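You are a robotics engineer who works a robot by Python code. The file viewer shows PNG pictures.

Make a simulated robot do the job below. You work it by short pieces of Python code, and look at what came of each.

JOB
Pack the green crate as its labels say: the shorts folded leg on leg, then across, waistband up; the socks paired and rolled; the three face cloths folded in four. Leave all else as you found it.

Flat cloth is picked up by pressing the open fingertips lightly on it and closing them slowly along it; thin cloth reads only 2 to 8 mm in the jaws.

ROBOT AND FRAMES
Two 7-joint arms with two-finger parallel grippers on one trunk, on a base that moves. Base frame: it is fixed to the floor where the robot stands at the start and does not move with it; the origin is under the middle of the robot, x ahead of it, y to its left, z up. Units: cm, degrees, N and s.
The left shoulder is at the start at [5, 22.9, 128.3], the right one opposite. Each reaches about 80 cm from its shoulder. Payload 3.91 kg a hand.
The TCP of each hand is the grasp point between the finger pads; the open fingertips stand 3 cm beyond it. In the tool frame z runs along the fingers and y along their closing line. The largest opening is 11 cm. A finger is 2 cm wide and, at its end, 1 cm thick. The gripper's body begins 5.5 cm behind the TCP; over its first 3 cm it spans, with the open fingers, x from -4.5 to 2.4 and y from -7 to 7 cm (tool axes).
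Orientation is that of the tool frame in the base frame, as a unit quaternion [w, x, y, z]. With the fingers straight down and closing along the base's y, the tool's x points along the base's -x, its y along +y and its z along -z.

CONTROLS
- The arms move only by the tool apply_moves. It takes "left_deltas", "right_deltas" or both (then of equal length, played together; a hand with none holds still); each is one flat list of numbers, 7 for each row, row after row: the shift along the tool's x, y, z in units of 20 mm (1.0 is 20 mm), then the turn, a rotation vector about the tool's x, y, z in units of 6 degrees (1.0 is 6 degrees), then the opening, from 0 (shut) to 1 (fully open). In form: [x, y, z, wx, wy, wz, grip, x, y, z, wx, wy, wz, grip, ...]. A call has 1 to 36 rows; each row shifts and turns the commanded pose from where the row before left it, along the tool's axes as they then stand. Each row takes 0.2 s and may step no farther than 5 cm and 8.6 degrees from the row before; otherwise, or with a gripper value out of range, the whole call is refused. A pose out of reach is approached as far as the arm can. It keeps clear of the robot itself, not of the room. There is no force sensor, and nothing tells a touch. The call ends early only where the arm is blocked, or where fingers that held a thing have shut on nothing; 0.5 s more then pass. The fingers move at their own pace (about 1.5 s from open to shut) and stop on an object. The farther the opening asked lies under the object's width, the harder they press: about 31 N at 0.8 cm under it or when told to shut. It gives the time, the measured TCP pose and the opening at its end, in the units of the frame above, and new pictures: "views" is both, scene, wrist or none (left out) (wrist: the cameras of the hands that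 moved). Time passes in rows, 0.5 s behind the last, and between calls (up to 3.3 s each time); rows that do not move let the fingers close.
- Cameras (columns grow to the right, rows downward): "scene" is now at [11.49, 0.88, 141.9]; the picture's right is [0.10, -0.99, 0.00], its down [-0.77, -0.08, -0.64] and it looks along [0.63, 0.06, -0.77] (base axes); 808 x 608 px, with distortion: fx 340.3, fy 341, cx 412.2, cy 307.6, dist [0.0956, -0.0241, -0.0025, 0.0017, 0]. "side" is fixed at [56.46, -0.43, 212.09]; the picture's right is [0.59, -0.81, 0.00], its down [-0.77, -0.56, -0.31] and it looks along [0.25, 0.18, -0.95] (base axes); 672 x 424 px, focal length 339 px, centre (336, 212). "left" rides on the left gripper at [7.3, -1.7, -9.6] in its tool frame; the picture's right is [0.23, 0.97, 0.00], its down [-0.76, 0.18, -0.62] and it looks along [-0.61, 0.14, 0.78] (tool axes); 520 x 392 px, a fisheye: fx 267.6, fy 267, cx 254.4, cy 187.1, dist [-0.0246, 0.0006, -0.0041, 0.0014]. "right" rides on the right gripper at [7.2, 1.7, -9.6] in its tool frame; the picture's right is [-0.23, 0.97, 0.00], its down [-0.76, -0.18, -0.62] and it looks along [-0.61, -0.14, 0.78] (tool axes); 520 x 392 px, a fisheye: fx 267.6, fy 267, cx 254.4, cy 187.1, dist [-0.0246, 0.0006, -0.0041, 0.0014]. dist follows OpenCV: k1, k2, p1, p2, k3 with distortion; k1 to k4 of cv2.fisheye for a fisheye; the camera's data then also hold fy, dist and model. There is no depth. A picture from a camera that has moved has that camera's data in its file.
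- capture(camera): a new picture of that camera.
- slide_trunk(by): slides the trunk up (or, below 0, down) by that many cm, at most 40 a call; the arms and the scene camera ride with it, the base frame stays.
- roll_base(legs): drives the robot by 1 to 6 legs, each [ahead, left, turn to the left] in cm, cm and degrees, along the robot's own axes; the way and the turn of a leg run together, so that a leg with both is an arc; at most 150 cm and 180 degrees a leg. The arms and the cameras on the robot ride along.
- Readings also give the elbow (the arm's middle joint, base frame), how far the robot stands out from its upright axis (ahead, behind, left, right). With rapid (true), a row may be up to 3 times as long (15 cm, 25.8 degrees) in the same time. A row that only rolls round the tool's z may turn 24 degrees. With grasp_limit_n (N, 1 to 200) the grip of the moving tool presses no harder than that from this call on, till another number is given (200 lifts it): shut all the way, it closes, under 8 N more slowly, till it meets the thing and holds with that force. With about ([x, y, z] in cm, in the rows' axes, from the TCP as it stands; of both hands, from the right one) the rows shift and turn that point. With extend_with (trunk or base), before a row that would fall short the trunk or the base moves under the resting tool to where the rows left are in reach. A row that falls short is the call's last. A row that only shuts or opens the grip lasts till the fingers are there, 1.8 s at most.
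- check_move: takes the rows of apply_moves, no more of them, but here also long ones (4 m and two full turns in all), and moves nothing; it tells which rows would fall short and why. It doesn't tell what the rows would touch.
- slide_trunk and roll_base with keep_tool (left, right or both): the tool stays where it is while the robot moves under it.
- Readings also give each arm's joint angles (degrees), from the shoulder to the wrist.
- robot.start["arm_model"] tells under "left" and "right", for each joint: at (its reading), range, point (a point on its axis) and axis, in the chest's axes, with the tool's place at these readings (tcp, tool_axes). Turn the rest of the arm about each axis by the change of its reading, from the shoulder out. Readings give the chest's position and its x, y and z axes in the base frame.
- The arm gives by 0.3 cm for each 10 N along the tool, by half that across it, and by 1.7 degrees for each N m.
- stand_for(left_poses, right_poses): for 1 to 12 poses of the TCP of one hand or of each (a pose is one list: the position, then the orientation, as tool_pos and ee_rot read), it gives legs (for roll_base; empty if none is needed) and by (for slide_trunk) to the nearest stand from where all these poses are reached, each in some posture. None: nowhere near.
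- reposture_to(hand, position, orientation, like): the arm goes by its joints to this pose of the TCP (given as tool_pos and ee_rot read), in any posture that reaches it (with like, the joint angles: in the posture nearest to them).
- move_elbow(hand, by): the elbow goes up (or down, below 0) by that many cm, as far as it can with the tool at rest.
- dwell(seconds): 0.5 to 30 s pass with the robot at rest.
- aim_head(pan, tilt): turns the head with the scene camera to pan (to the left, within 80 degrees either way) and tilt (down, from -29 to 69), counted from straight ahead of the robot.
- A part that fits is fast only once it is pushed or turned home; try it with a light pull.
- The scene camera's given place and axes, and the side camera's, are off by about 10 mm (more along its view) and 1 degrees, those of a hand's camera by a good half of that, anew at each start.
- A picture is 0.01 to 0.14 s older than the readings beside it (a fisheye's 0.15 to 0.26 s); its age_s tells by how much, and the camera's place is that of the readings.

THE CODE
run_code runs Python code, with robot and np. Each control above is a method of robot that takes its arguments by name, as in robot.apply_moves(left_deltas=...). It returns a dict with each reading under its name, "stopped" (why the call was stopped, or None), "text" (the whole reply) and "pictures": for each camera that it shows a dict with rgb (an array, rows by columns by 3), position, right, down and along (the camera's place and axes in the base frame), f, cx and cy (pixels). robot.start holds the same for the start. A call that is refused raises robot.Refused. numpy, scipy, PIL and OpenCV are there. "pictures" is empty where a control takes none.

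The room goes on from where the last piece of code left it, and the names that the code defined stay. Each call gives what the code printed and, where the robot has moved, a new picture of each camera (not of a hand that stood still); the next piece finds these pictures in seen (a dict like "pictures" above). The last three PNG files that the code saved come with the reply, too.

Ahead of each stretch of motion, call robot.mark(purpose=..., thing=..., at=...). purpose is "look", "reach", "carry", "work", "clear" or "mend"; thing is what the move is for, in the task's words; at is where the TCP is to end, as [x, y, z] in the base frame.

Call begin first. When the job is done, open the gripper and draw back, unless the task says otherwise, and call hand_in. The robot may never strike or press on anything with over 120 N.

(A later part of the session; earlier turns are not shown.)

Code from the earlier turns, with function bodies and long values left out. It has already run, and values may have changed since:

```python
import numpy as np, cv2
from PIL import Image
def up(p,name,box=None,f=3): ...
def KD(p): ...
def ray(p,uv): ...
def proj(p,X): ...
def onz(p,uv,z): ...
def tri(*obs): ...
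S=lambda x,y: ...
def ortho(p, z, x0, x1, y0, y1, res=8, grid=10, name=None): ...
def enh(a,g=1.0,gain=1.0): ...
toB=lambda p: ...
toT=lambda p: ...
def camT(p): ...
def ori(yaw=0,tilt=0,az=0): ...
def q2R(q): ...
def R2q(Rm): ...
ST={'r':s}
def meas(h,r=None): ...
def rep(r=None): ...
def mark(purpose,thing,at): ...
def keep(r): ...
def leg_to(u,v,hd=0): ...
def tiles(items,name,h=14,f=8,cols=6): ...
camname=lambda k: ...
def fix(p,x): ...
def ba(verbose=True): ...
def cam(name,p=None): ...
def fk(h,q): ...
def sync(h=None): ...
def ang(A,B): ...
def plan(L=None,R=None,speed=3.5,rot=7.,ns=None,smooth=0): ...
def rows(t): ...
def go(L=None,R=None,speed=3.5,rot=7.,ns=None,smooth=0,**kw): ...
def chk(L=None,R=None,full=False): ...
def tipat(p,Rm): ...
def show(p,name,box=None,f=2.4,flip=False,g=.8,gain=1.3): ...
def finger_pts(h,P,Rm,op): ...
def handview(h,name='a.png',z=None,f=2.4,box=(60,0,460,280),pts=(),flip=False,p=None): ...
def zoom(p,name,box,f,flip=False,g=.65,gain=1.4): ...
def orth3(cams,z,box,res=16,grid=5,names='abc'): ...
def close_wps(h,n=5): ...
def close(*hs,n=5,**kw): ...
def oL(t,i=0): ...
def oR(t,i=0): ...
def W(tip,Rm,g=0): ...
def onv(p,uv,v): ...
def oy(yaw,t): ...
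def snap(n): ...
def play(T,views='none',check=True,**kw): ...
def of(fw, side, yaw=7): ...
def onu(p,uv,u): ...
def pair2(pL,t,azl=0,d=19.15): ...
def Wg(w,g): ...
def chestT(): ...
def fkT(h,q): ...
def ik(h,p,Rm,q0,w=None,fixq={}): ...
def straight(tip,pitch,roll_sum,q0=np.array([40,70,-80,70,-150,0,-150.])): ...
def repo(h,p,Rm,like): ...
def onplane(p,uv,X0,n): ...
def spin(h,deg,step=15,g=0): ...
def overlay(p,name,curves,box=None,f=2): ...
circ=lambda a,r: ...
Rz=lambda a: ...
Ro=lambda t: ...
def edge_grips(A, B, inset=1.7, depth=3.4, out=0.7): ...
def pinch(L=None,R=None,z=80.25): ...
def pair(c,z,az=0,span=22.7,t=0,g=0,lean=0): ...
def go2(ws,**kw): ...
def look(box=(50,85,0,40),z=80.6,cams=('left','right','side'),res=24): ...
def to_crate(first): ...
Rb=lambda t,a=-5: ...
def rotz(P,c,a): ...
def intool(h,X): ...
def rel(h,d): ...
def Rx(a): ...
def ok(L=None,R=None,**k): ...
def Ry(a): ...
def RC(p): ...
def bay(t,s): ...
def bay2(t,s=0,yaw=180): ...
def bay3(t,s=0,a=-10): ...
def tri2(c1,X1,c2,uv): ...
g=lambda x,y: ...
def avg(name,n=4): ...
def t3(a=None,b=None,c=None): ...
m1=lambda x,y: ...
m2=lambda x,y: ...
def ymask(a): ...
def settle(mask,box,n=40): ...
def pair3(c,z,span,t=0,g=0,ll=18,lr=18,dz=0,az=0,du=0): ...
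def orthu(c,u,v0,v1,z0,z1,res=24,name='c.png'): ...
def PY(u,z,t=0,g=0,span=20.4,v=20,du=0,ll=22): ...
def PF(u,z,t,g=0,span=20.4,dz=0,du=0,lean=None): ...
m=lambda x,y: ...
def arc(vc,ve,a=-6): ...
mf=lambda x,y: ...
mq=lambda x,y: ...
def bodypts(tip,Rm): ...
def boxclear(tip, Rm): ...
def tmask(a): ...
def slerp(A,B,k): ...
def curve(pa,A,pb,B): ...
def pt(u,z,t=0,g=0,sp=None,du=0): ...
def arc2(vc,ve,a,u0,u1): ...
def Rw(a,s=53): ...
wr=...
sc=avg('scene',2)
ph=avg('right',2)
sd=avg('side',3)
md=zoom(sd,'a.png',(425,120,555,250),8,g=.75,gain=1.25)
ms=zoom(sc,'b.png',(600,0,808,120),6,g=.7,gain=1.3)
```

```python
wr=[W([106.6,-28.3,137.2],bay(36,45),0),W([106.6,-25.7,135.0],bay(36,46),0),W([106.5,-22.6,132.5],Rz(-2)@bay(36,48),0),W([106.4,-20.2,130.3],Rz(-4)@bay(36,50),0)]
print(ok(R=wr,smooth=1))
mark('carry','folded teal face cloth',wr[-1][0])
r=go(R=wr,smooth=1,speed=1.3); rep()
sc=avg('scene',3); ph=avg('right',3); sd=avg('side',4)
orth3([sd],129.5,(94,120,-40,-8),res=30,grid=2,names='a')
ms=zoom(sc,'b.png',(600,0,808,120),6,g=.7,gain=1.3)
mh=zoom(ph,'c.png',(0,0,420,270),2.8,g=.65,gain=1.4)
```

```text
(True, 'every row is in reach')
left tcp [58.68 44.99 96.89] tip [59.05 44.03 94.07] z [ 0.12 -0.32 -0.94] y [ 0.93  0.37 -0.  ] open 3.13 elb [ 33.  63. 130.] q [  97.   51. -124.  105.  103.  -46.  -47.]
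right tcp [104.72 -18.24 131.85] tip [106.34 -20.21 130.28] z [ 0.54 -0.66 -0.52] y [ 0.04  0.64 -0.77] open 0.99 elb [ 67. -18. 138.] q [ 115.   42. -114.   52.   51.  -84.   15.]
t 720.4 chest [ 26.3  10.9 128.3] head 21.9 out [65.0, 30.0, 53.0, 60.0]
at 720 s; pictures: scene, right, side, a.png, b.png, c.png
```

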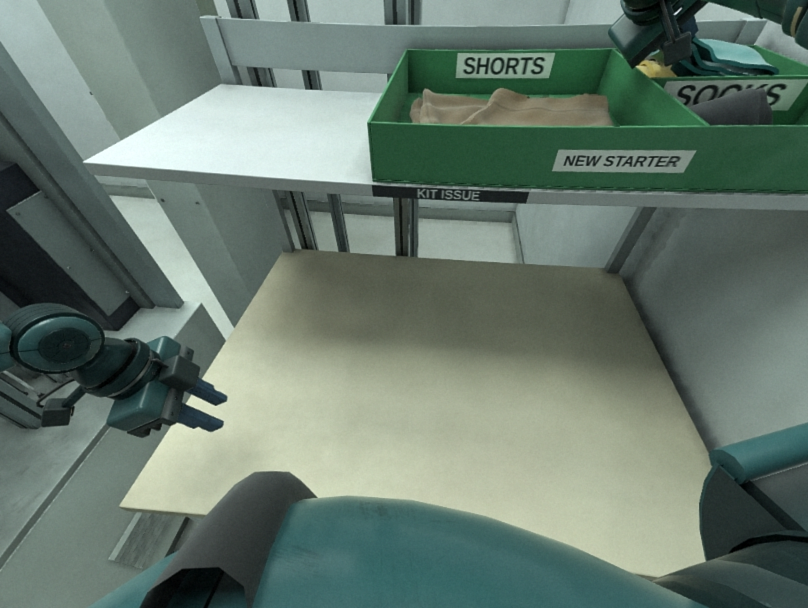

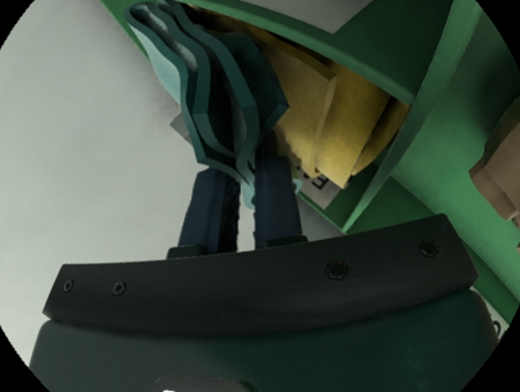

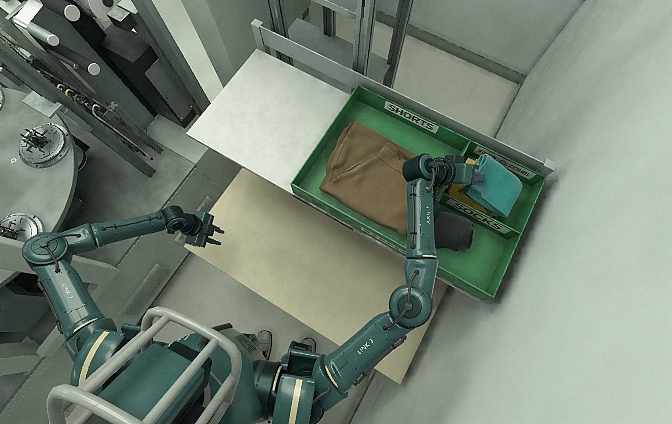

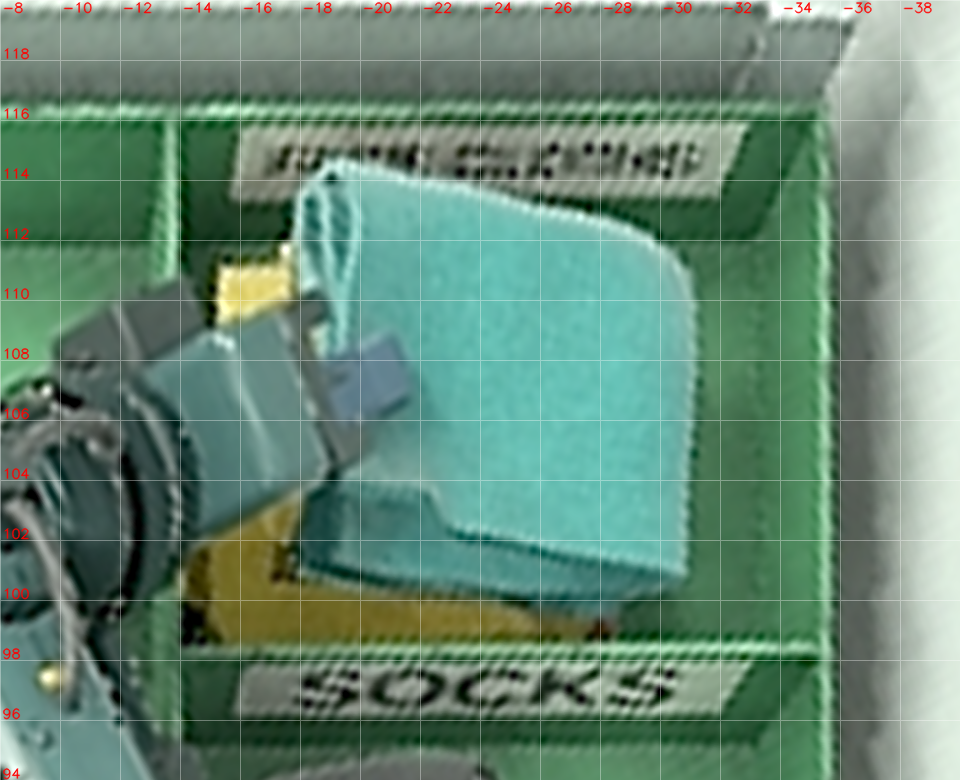

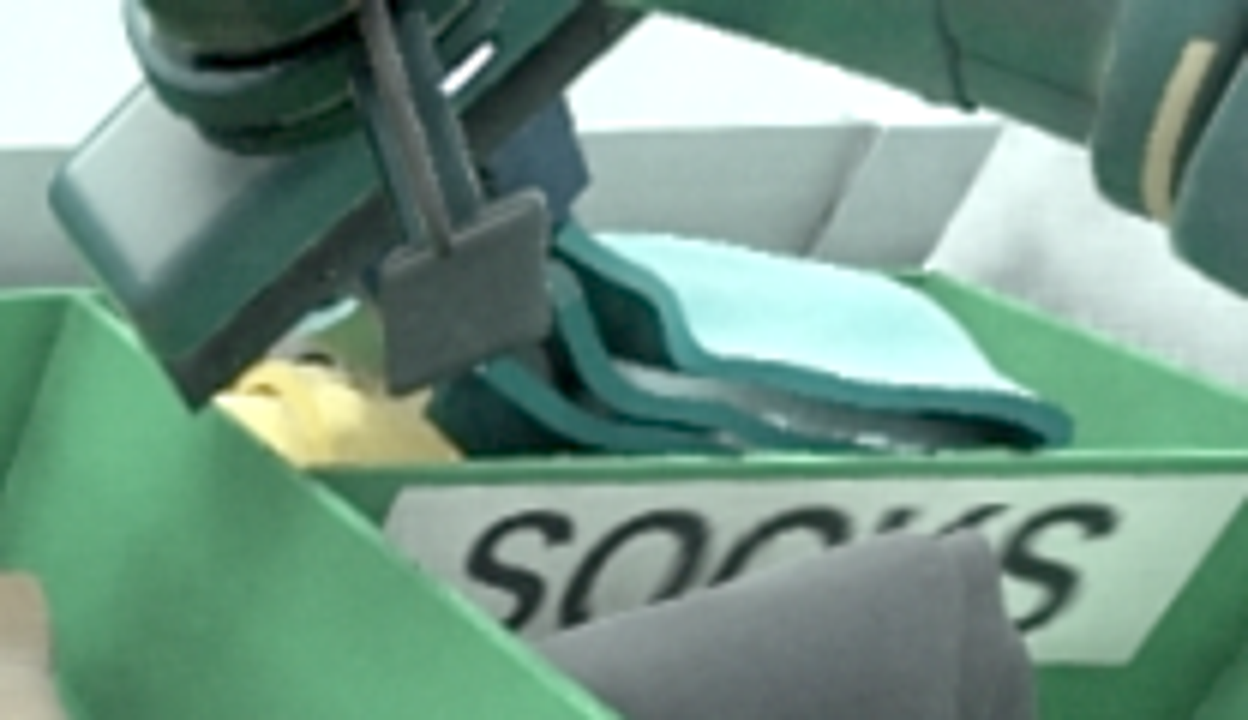

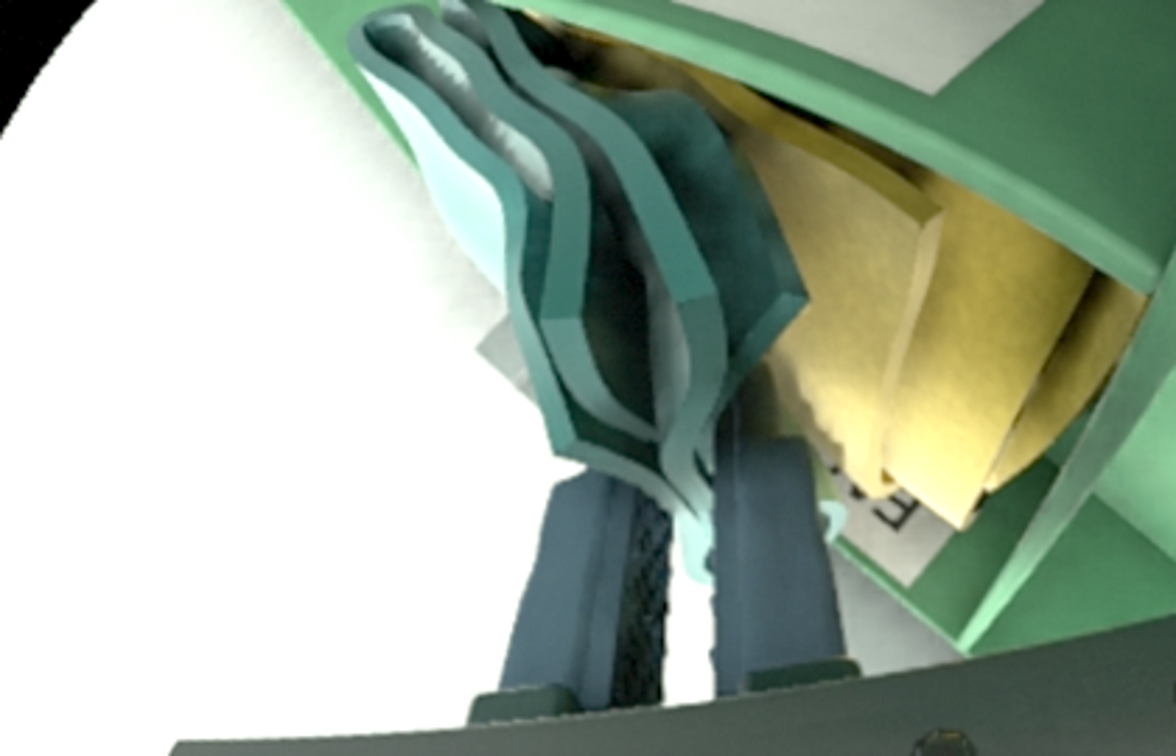

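```python
Rf=Rz(-2)@bay(36,51); t1=np.array([106.3,-19.2,129.35]); t2=t1-Rf[:,1]*.9
wr=[W(t1,Rf,0),W(t2,Rf,.27),W(t2+[-.9,2.6,1.2],Rf,.28),W(t2+[-2.2,5.2,3.2],Rf,.28),W([99,-10,137.5],Rz(-2)@bay(37,40),.32)]
for w in wr:
    tp=w[0]+3*w[1][:,2]; print(tp.round(1),bodypts(tp,w[1])[6].round(1),(tp+w[1]@[1,w[2]*5.5+1.0,0]).round(1))
print(ok(R=wr,ns=[3,3,2,2,None]))
r=go(R=wr[:1],ns=[3]); 
mark('clear','folded teal face cloth',wr[-1][0])
r=go(R=wr[1:],ns=[3,3,2,None],smooth=1); rep()
sc=avg('scene',3); ph=avg('right',3); sd=avg('side',4)
orth3([sd],129.5,(94,120,-40,-8),res=30,grid=2,names='a')
ms=zoom(sc,'b.png',(600,0,808,120),6,g=.7,gain=1.3)
mh=zoom(ph,'c.png',(0,0,420,270),2.8,g=.65,gain=1.4)
```

```text
[106.3 -19.2 129.4] [ 99.6 -10.4 127.3] [105.5 -19.  128.2]
[106.3 -19.8 130. ] [ 99.6 -10.9 128. ] [105.5 -18.6 127.7]
[105.4 -17.2 131.2] [ 98.7  -8.3 129.2] [104.6 -16.  128.9]
[104.1 -14.6 133.2] [ 97.4  -5.7 131.2] [103.3 -13.4 130.9]
[ 99.  -10.  137.5] [ 92.2  -1.  137. ] [ 98.3  -8.2 135.3]
(True, 'every row is in reach')
left tcp [58.69 45.   96.86] tip [59.06 44.04 94.04] z [ 0.12 -0.32 -0.94] y [ 0.93  0.37 -0.  ] open 3.13 elb [ 33.  63. 130.] q [  96.   51. -124.  105.  103.  -46.  -47.]
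right tcp [ 97.22  -8.41 139.31] tip [ 98.97 -10.01 137.47] z [ 0.58 -0.53 -0.61] y [ 0.03  0.77 -0.64] open 3.57 elb [ 66. -18. 142.] q [ 125.   41. -106.   68.   58. -100.   23.]
t 724.4 chest [ 26.4  11.  128.4] head 21.9 out [62.0, 30.0, 53.0, 48.0]
at 724 s; pictures: scene, right, side, a.png, b.png, c.png
```

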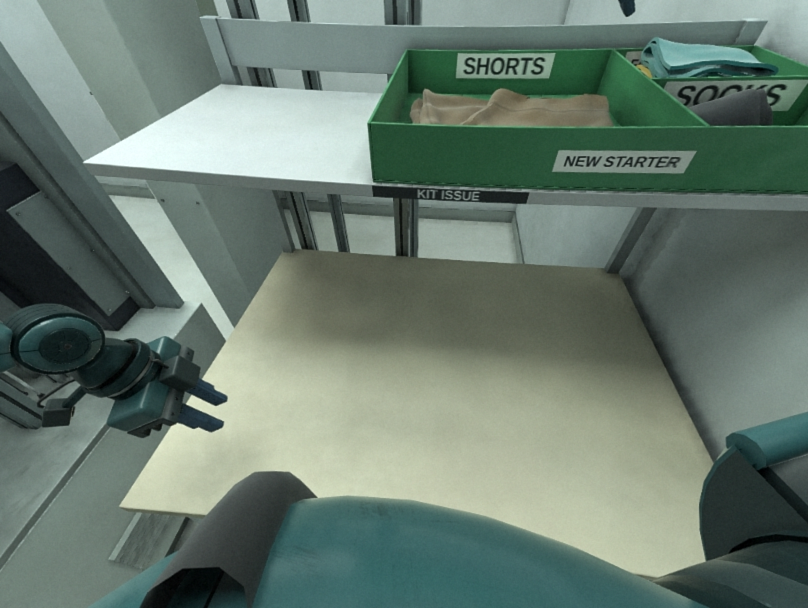

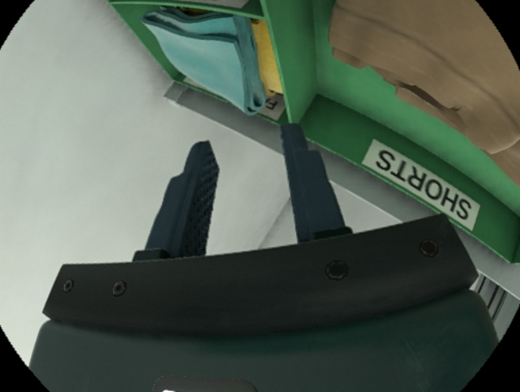

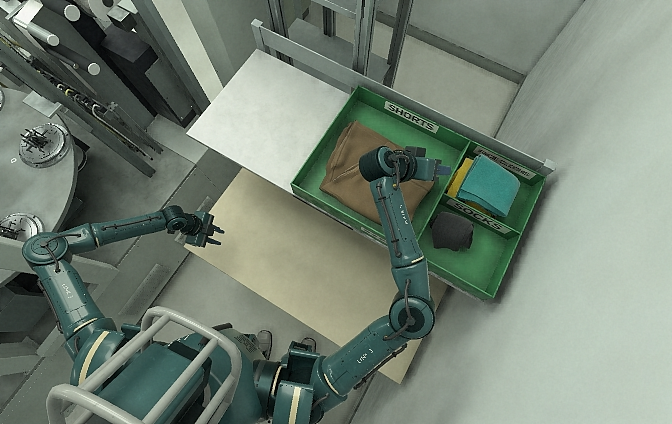

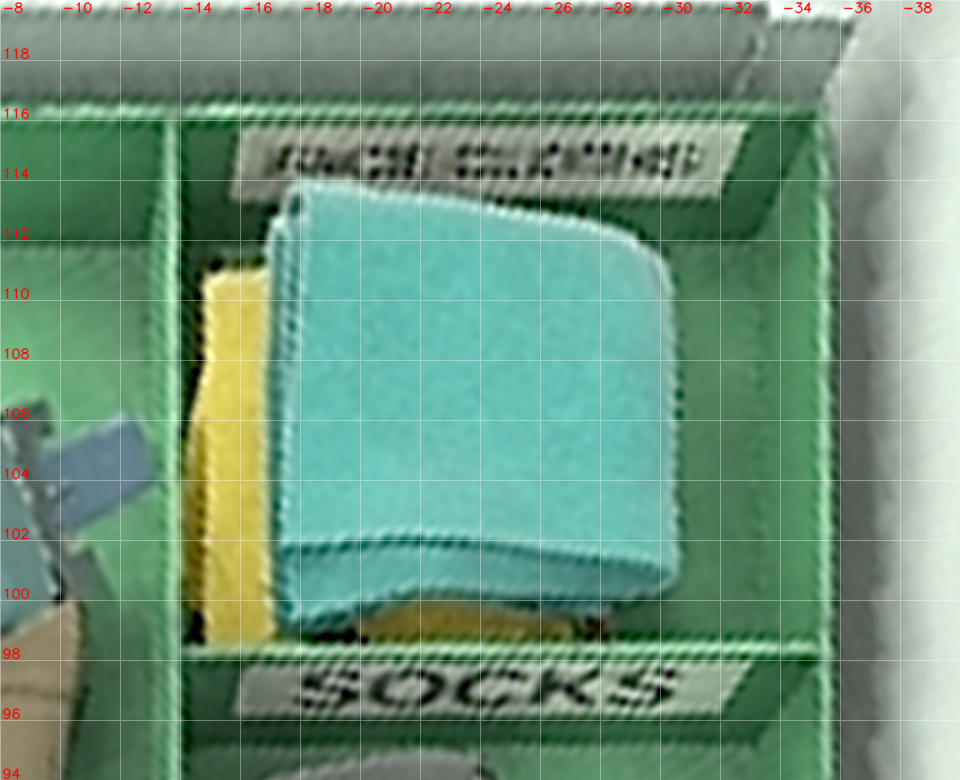

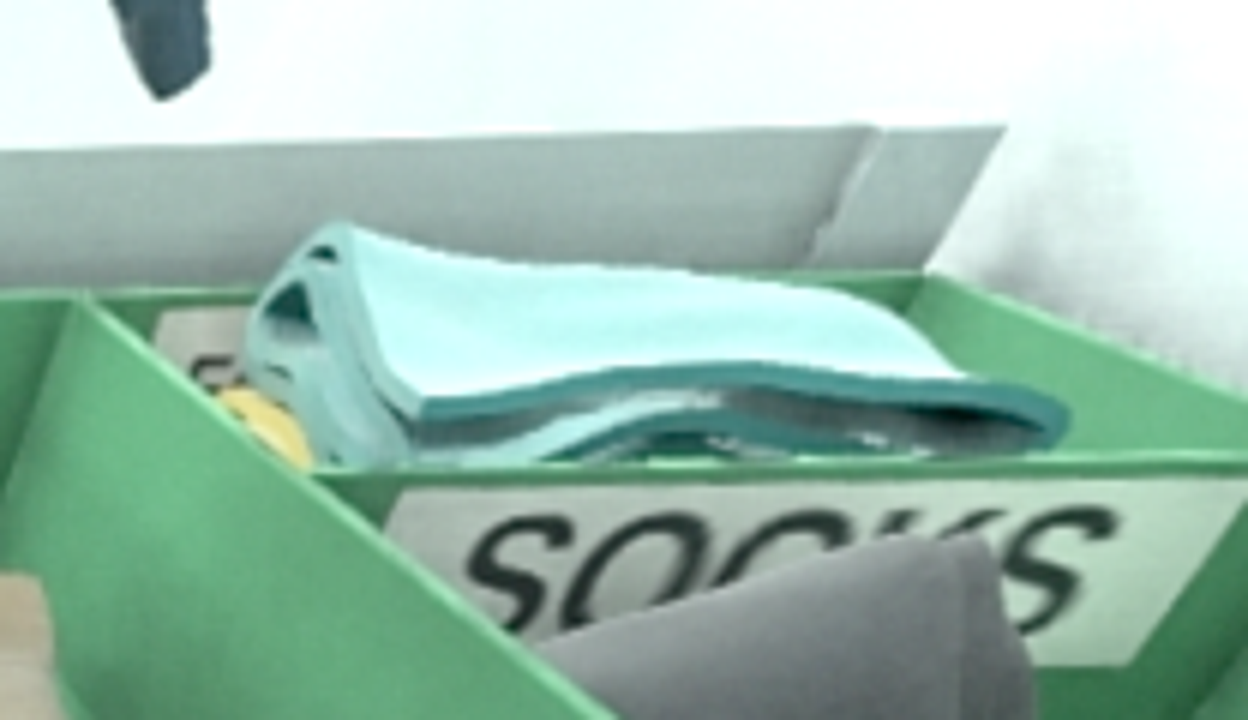

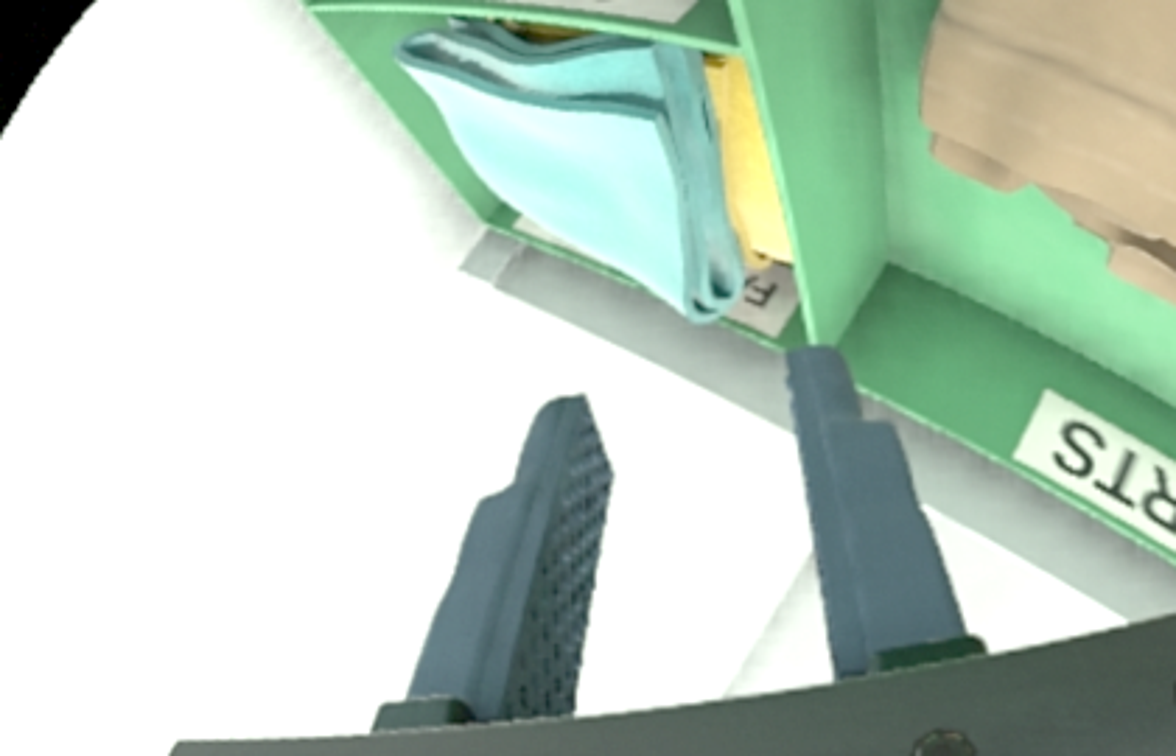

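```python
wr=[W([88,-6,139.5],bay(42,22),.6),W([76,-4,137],bay(48,6),.85),W([68,-4,131],bay(52,0),1.)]
print(ok(R=wr,smooth=1))
q=np.array(ST['r']['right_joint angles'])
for w in wr: s=ik('right',w[0],w[1],q); q=s[0]; print(s)
```

```text
(False, 'right hand would fall short: row 11 (row 11: joint 4 at its end (1 is at the shoulder); short by 2.3 cm and 2.0 degrees; the last pose is in reach with the trunk moved by -5.0 cm; with extend_with the robot looks for a place from which the rows are in reach)')
(array([ 132.,   53.,  -96.,   97.,   70., -108.,   43.]), np.float64(0.0), np.float64(0.0), array([ 62., -25., 142.]))
(array([ 137.,   65.,  -88.,  126.,   82., -110.,   70.]), np.float64(0.0), np.float64(0.0), array([ 59., -30., 139.]))
(array([ 149.,   70.,  -96.,  144.,   91., -106.,   88.]), np.float64(1.85), np.float64(2.2), array([ 56., -32., 139.]))
at 724 s; pictures: scene, side
```

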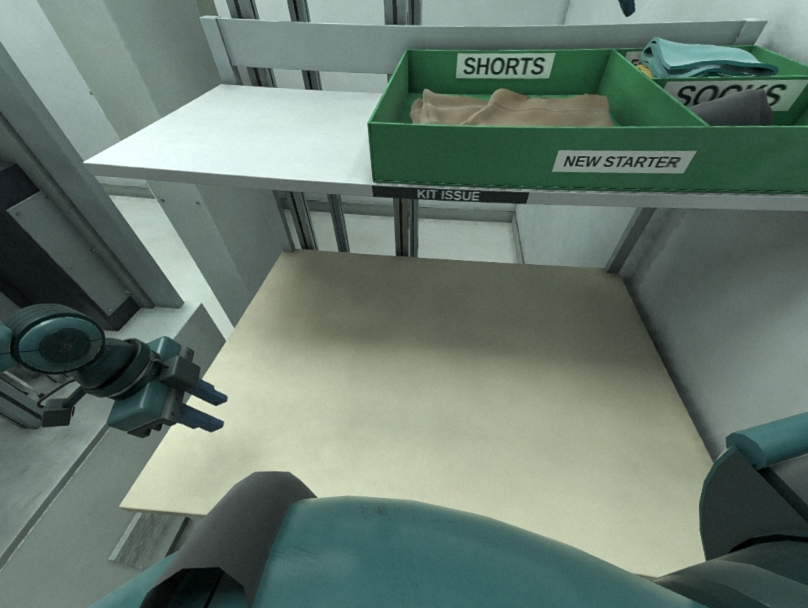

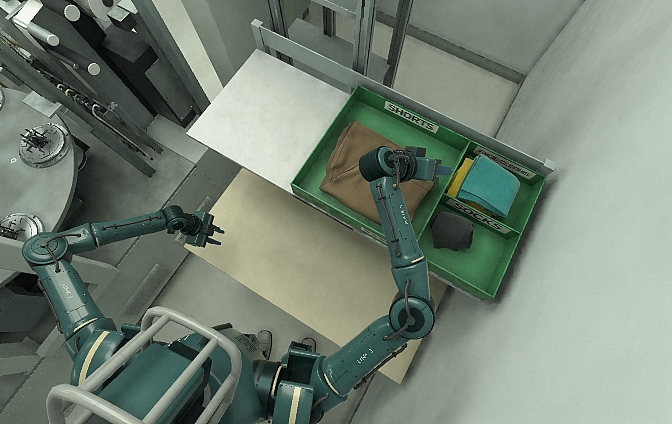

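```python
wr=[W([89,-2,140],Rz(4)@bay(39,22),.6),W([79,7,140],Rz(14)@bay(41,7),.85),W([70,13,138],Rz(22)@bay(42,0),1.)]
o=ok(R=wr,smooth=1); print(o)
q=np.array(ST['r']['right_joint angles']); el=[]
for w in wr: s=ik('right',w[0],w[1],q); q=s[0]; print(s); el.append(s[3][1])
if o[0] and min(el)>-27:
    mark('clear','green crate',wr[-1][0])
    r=go(R=wr,smooth=1); rep()
    sc=avg('scene',4); ph=avg('right',4); sd=avg('side',8)
    md=zoom(sd,'a.png',(280,75,560,310),4.6,g=.8,gain=1.2)
    ms=zoom(sc,'b.png',(360,10,808,210),3,g=.75,gain=1.25)
    show(ph,'c.png',None,2.2,g=.65,gain=1.4)
```

```text
(True, 'every row is in reach')
(array([ 130.,   46.,  -96.,   89.,   72., -107.,   41.]), np.float64(0.0), np.float64(0.0), array([ 64., -21., 143.]))
(array([ 132.,   47.,  -86.,  106.,   87., -103.,   60.]), np.float64(0.0), np.float64(0.0), array([ 63., -22., 144.]))
(array([132.,  43., -81., 118.,  95., -98.,  75.]), np.float64(0.0), np.float64(0.0), array([ 63., -20., 145.]))
left tcp [58.68 45.01 96.87] tip [59.05 44.05 94.05] z [ 0.12 -0.32 -0.94] y [ 0.93  0.37 -0.  ] open 3.13 elb [ 33.  63. 130.] q [  97.   51. -124.  105.  103.  -46.  -47.]
right tcp [ 68.04  12.28 140.32] tip [ 69.9   13.04 138.09] z [ 0.62  0.25 -0.74] y [-0.38  0.93  0.  ] open 10.96 elb [ 63. -20. 145.] q [131.  43. -79. 118.  94. -99.  75.]
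t 727.3 chest [ 26.3  11.  128.3] head 21.9 out [49.0, 30.0, 53.0, 49.0]
at 727 s; pictures: scene, right, side, a.png, b.png, c.png
```

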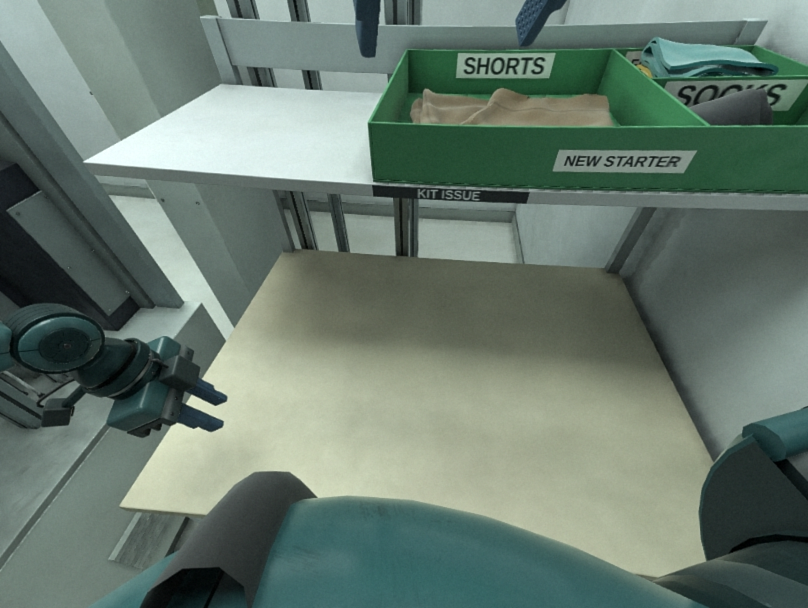

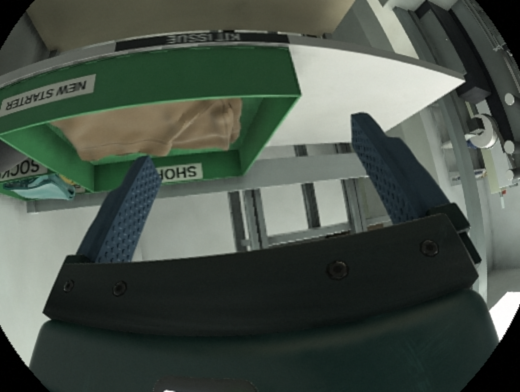

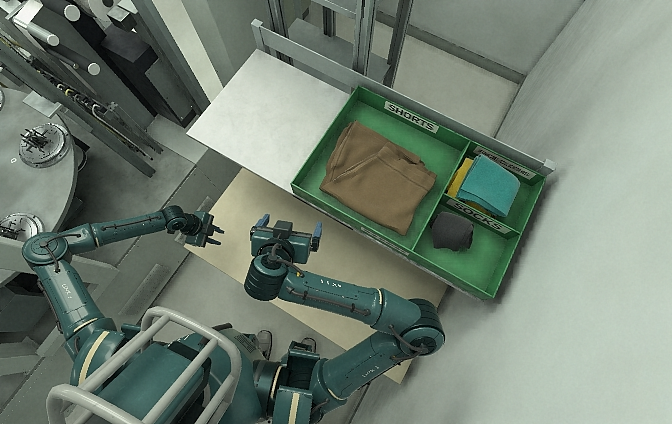

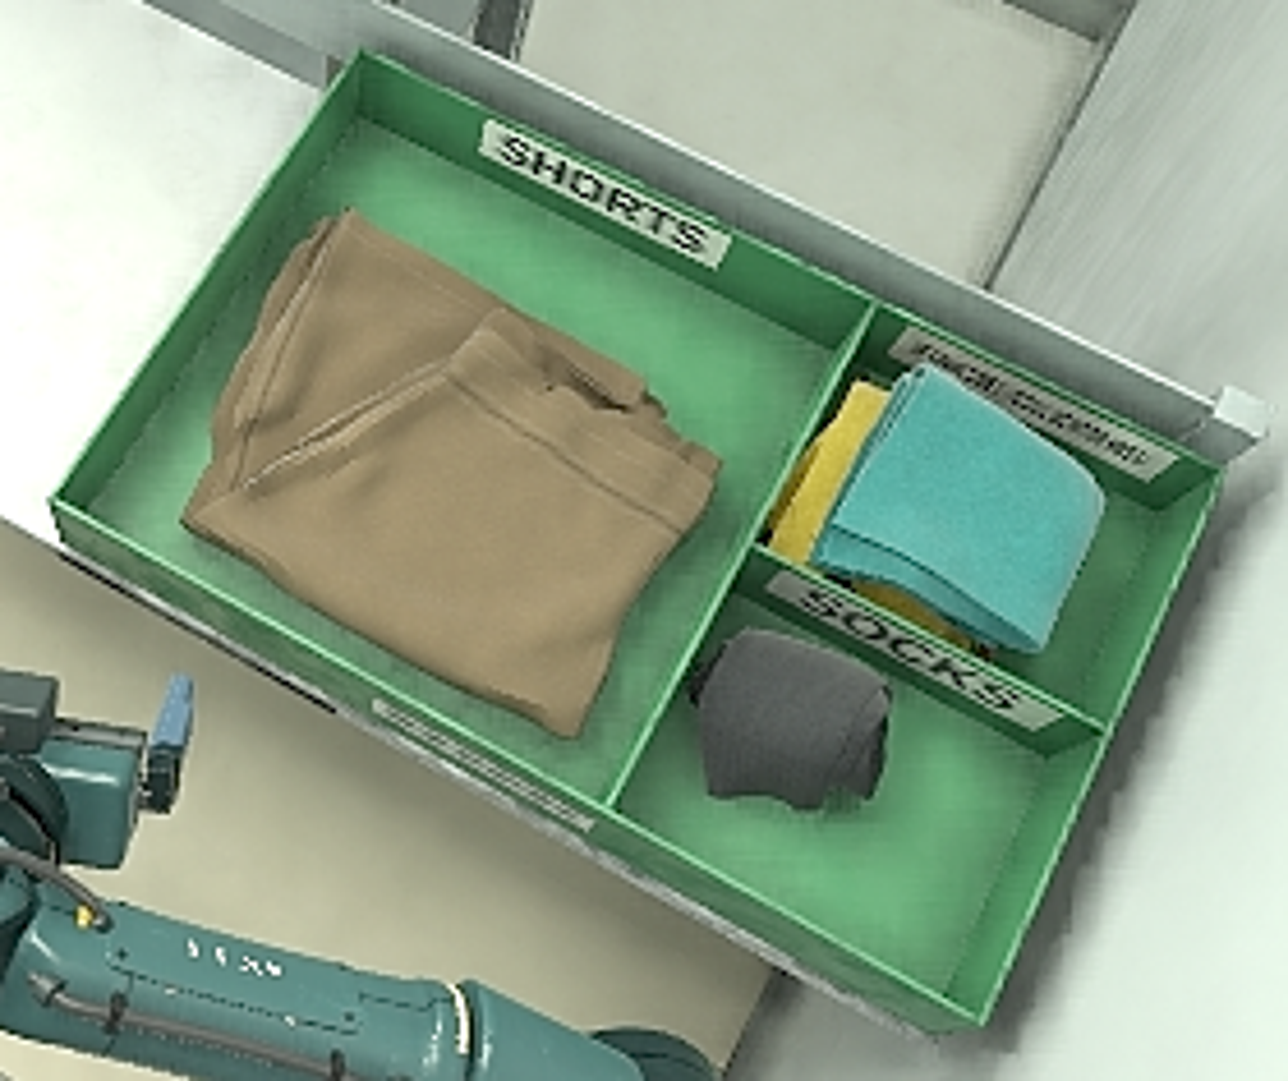

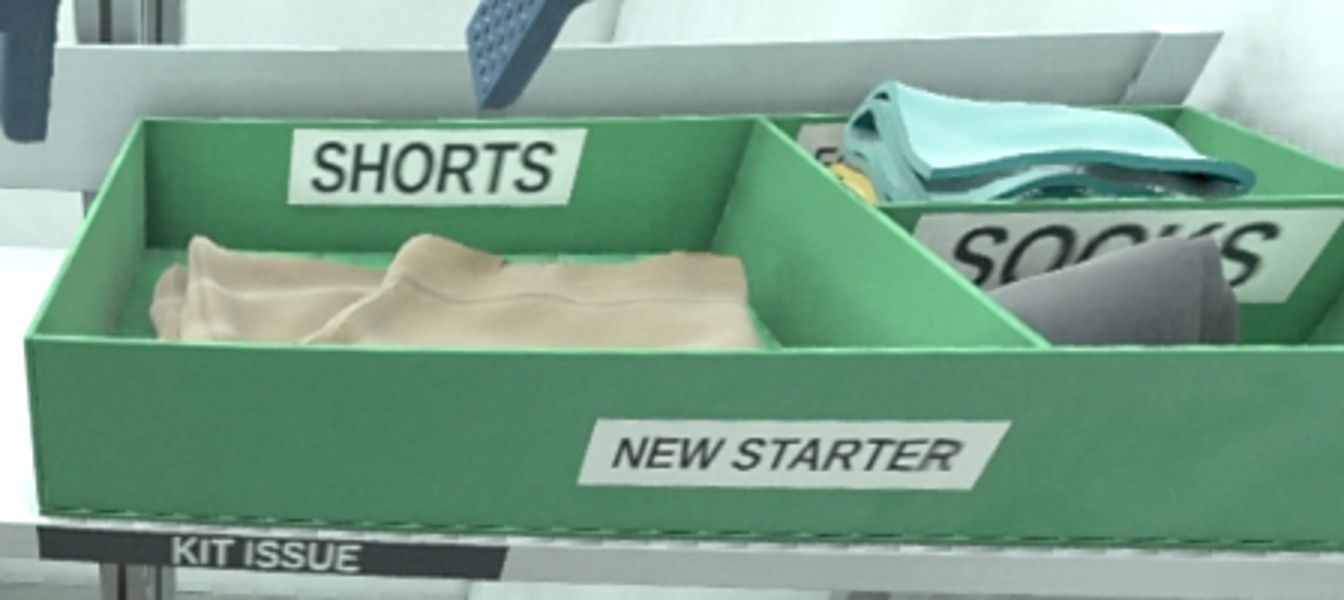

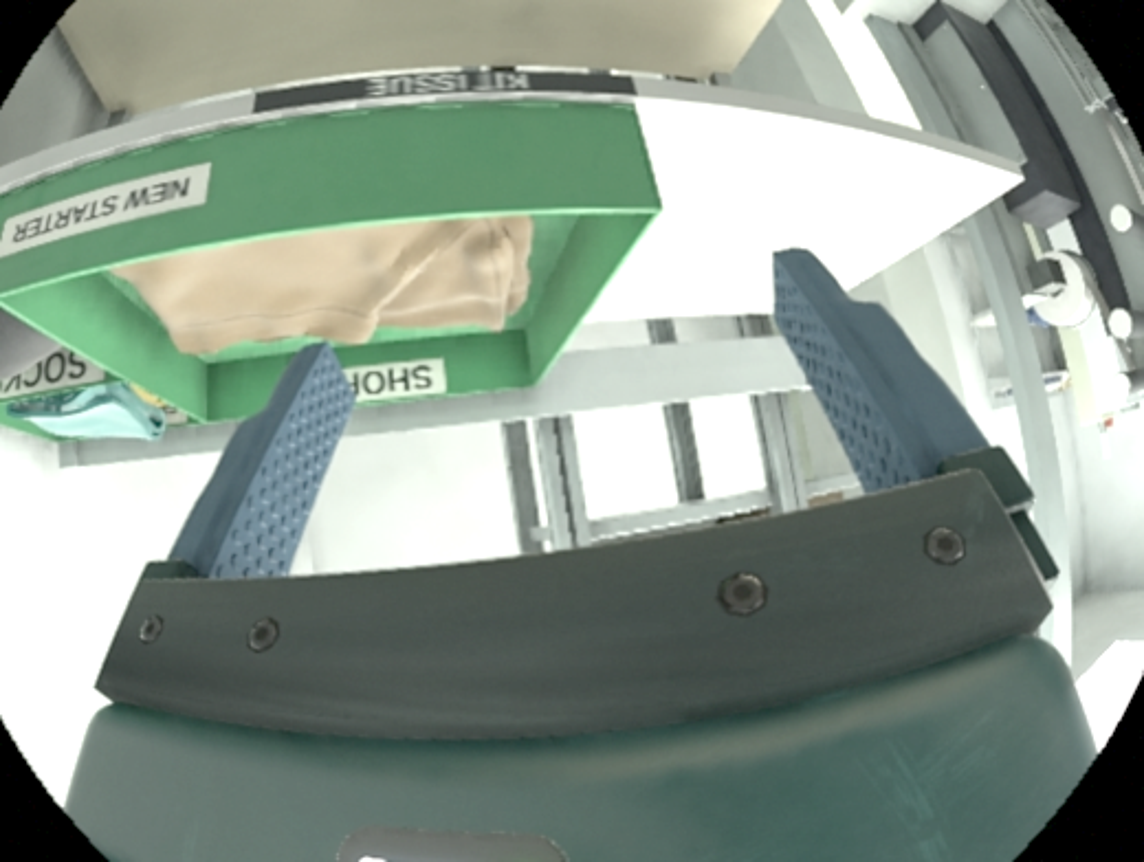

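```python
s0=robot.start['pictures']['side']['rgb']; s1=sd['rgb']
Image.fromarray(np.vstack([enh(s0,.8,1.2),enh(s1,.8,1.2)])).resize((1142,1441),Image.BICUBIC).save('a.png')
g=lambda a:cv2.cvtColor(a,cv2.COLOR_RGB2GRAY).astype(np.float32)
for nm,(x,y) in dict(front_left=(292,186),back_left=(358,87),front_right=(493,297),back_right=(545,177)).items():
    m=cv2.matchTemplate(g(s1)[y-16:y+17,x-16:x+17],g(s0)[y-8:y+9,x-8:x+9],cv2.TM_CCOEFF_NORMED); j=np.unravel_index(m.argmax(),m.shape); print(nm,'shift px',j[1]-8,j[0]-8,round(float(m.max()),2))
print('teal top',onu(sc,[[655.5,37]],112.5).round(1),onu(sc,[[715,44]],112).round(1),onu(sc,[[720,60]],102).round(1))
```

```text
front_left shift px 0 0 1.0
back_left shift px 0 0 0.99
front_right shift px 0 0 0.96
back_right shift px 0 0 0.99
teal top [112.5 -18.2 130.9] [112. -27. 130.] [102.  -23.5 130. ]
at 727 s; pictures: a.png
```

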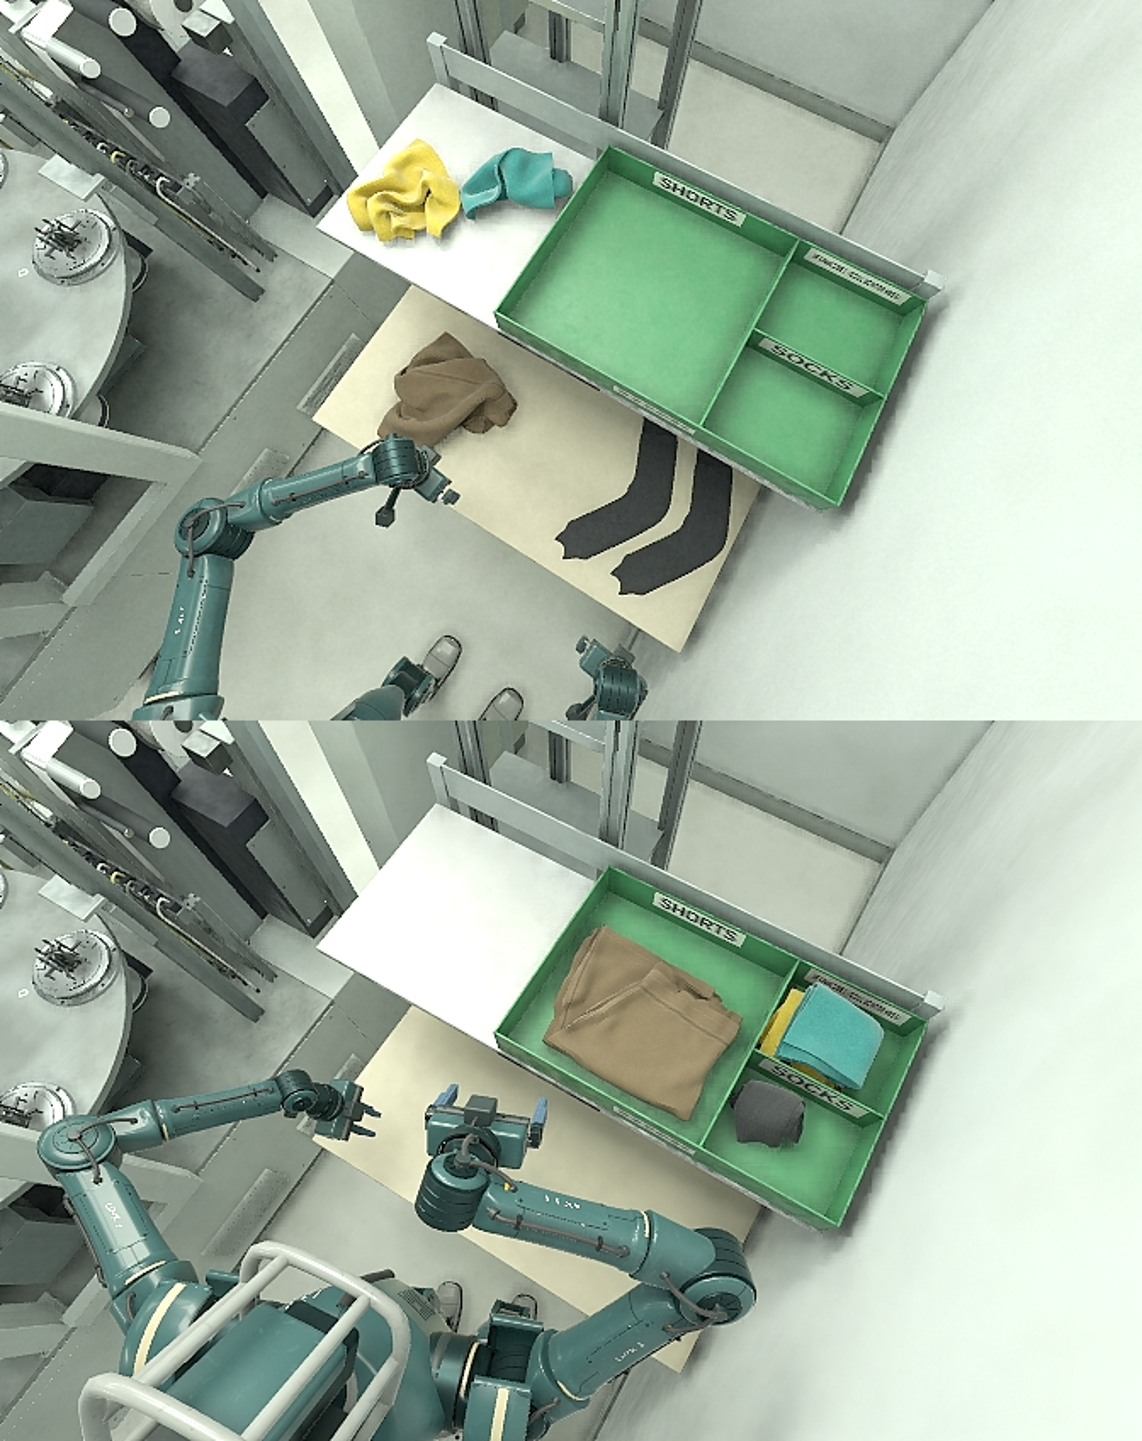

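Request:
hand_in()

```text
Handed in.
```

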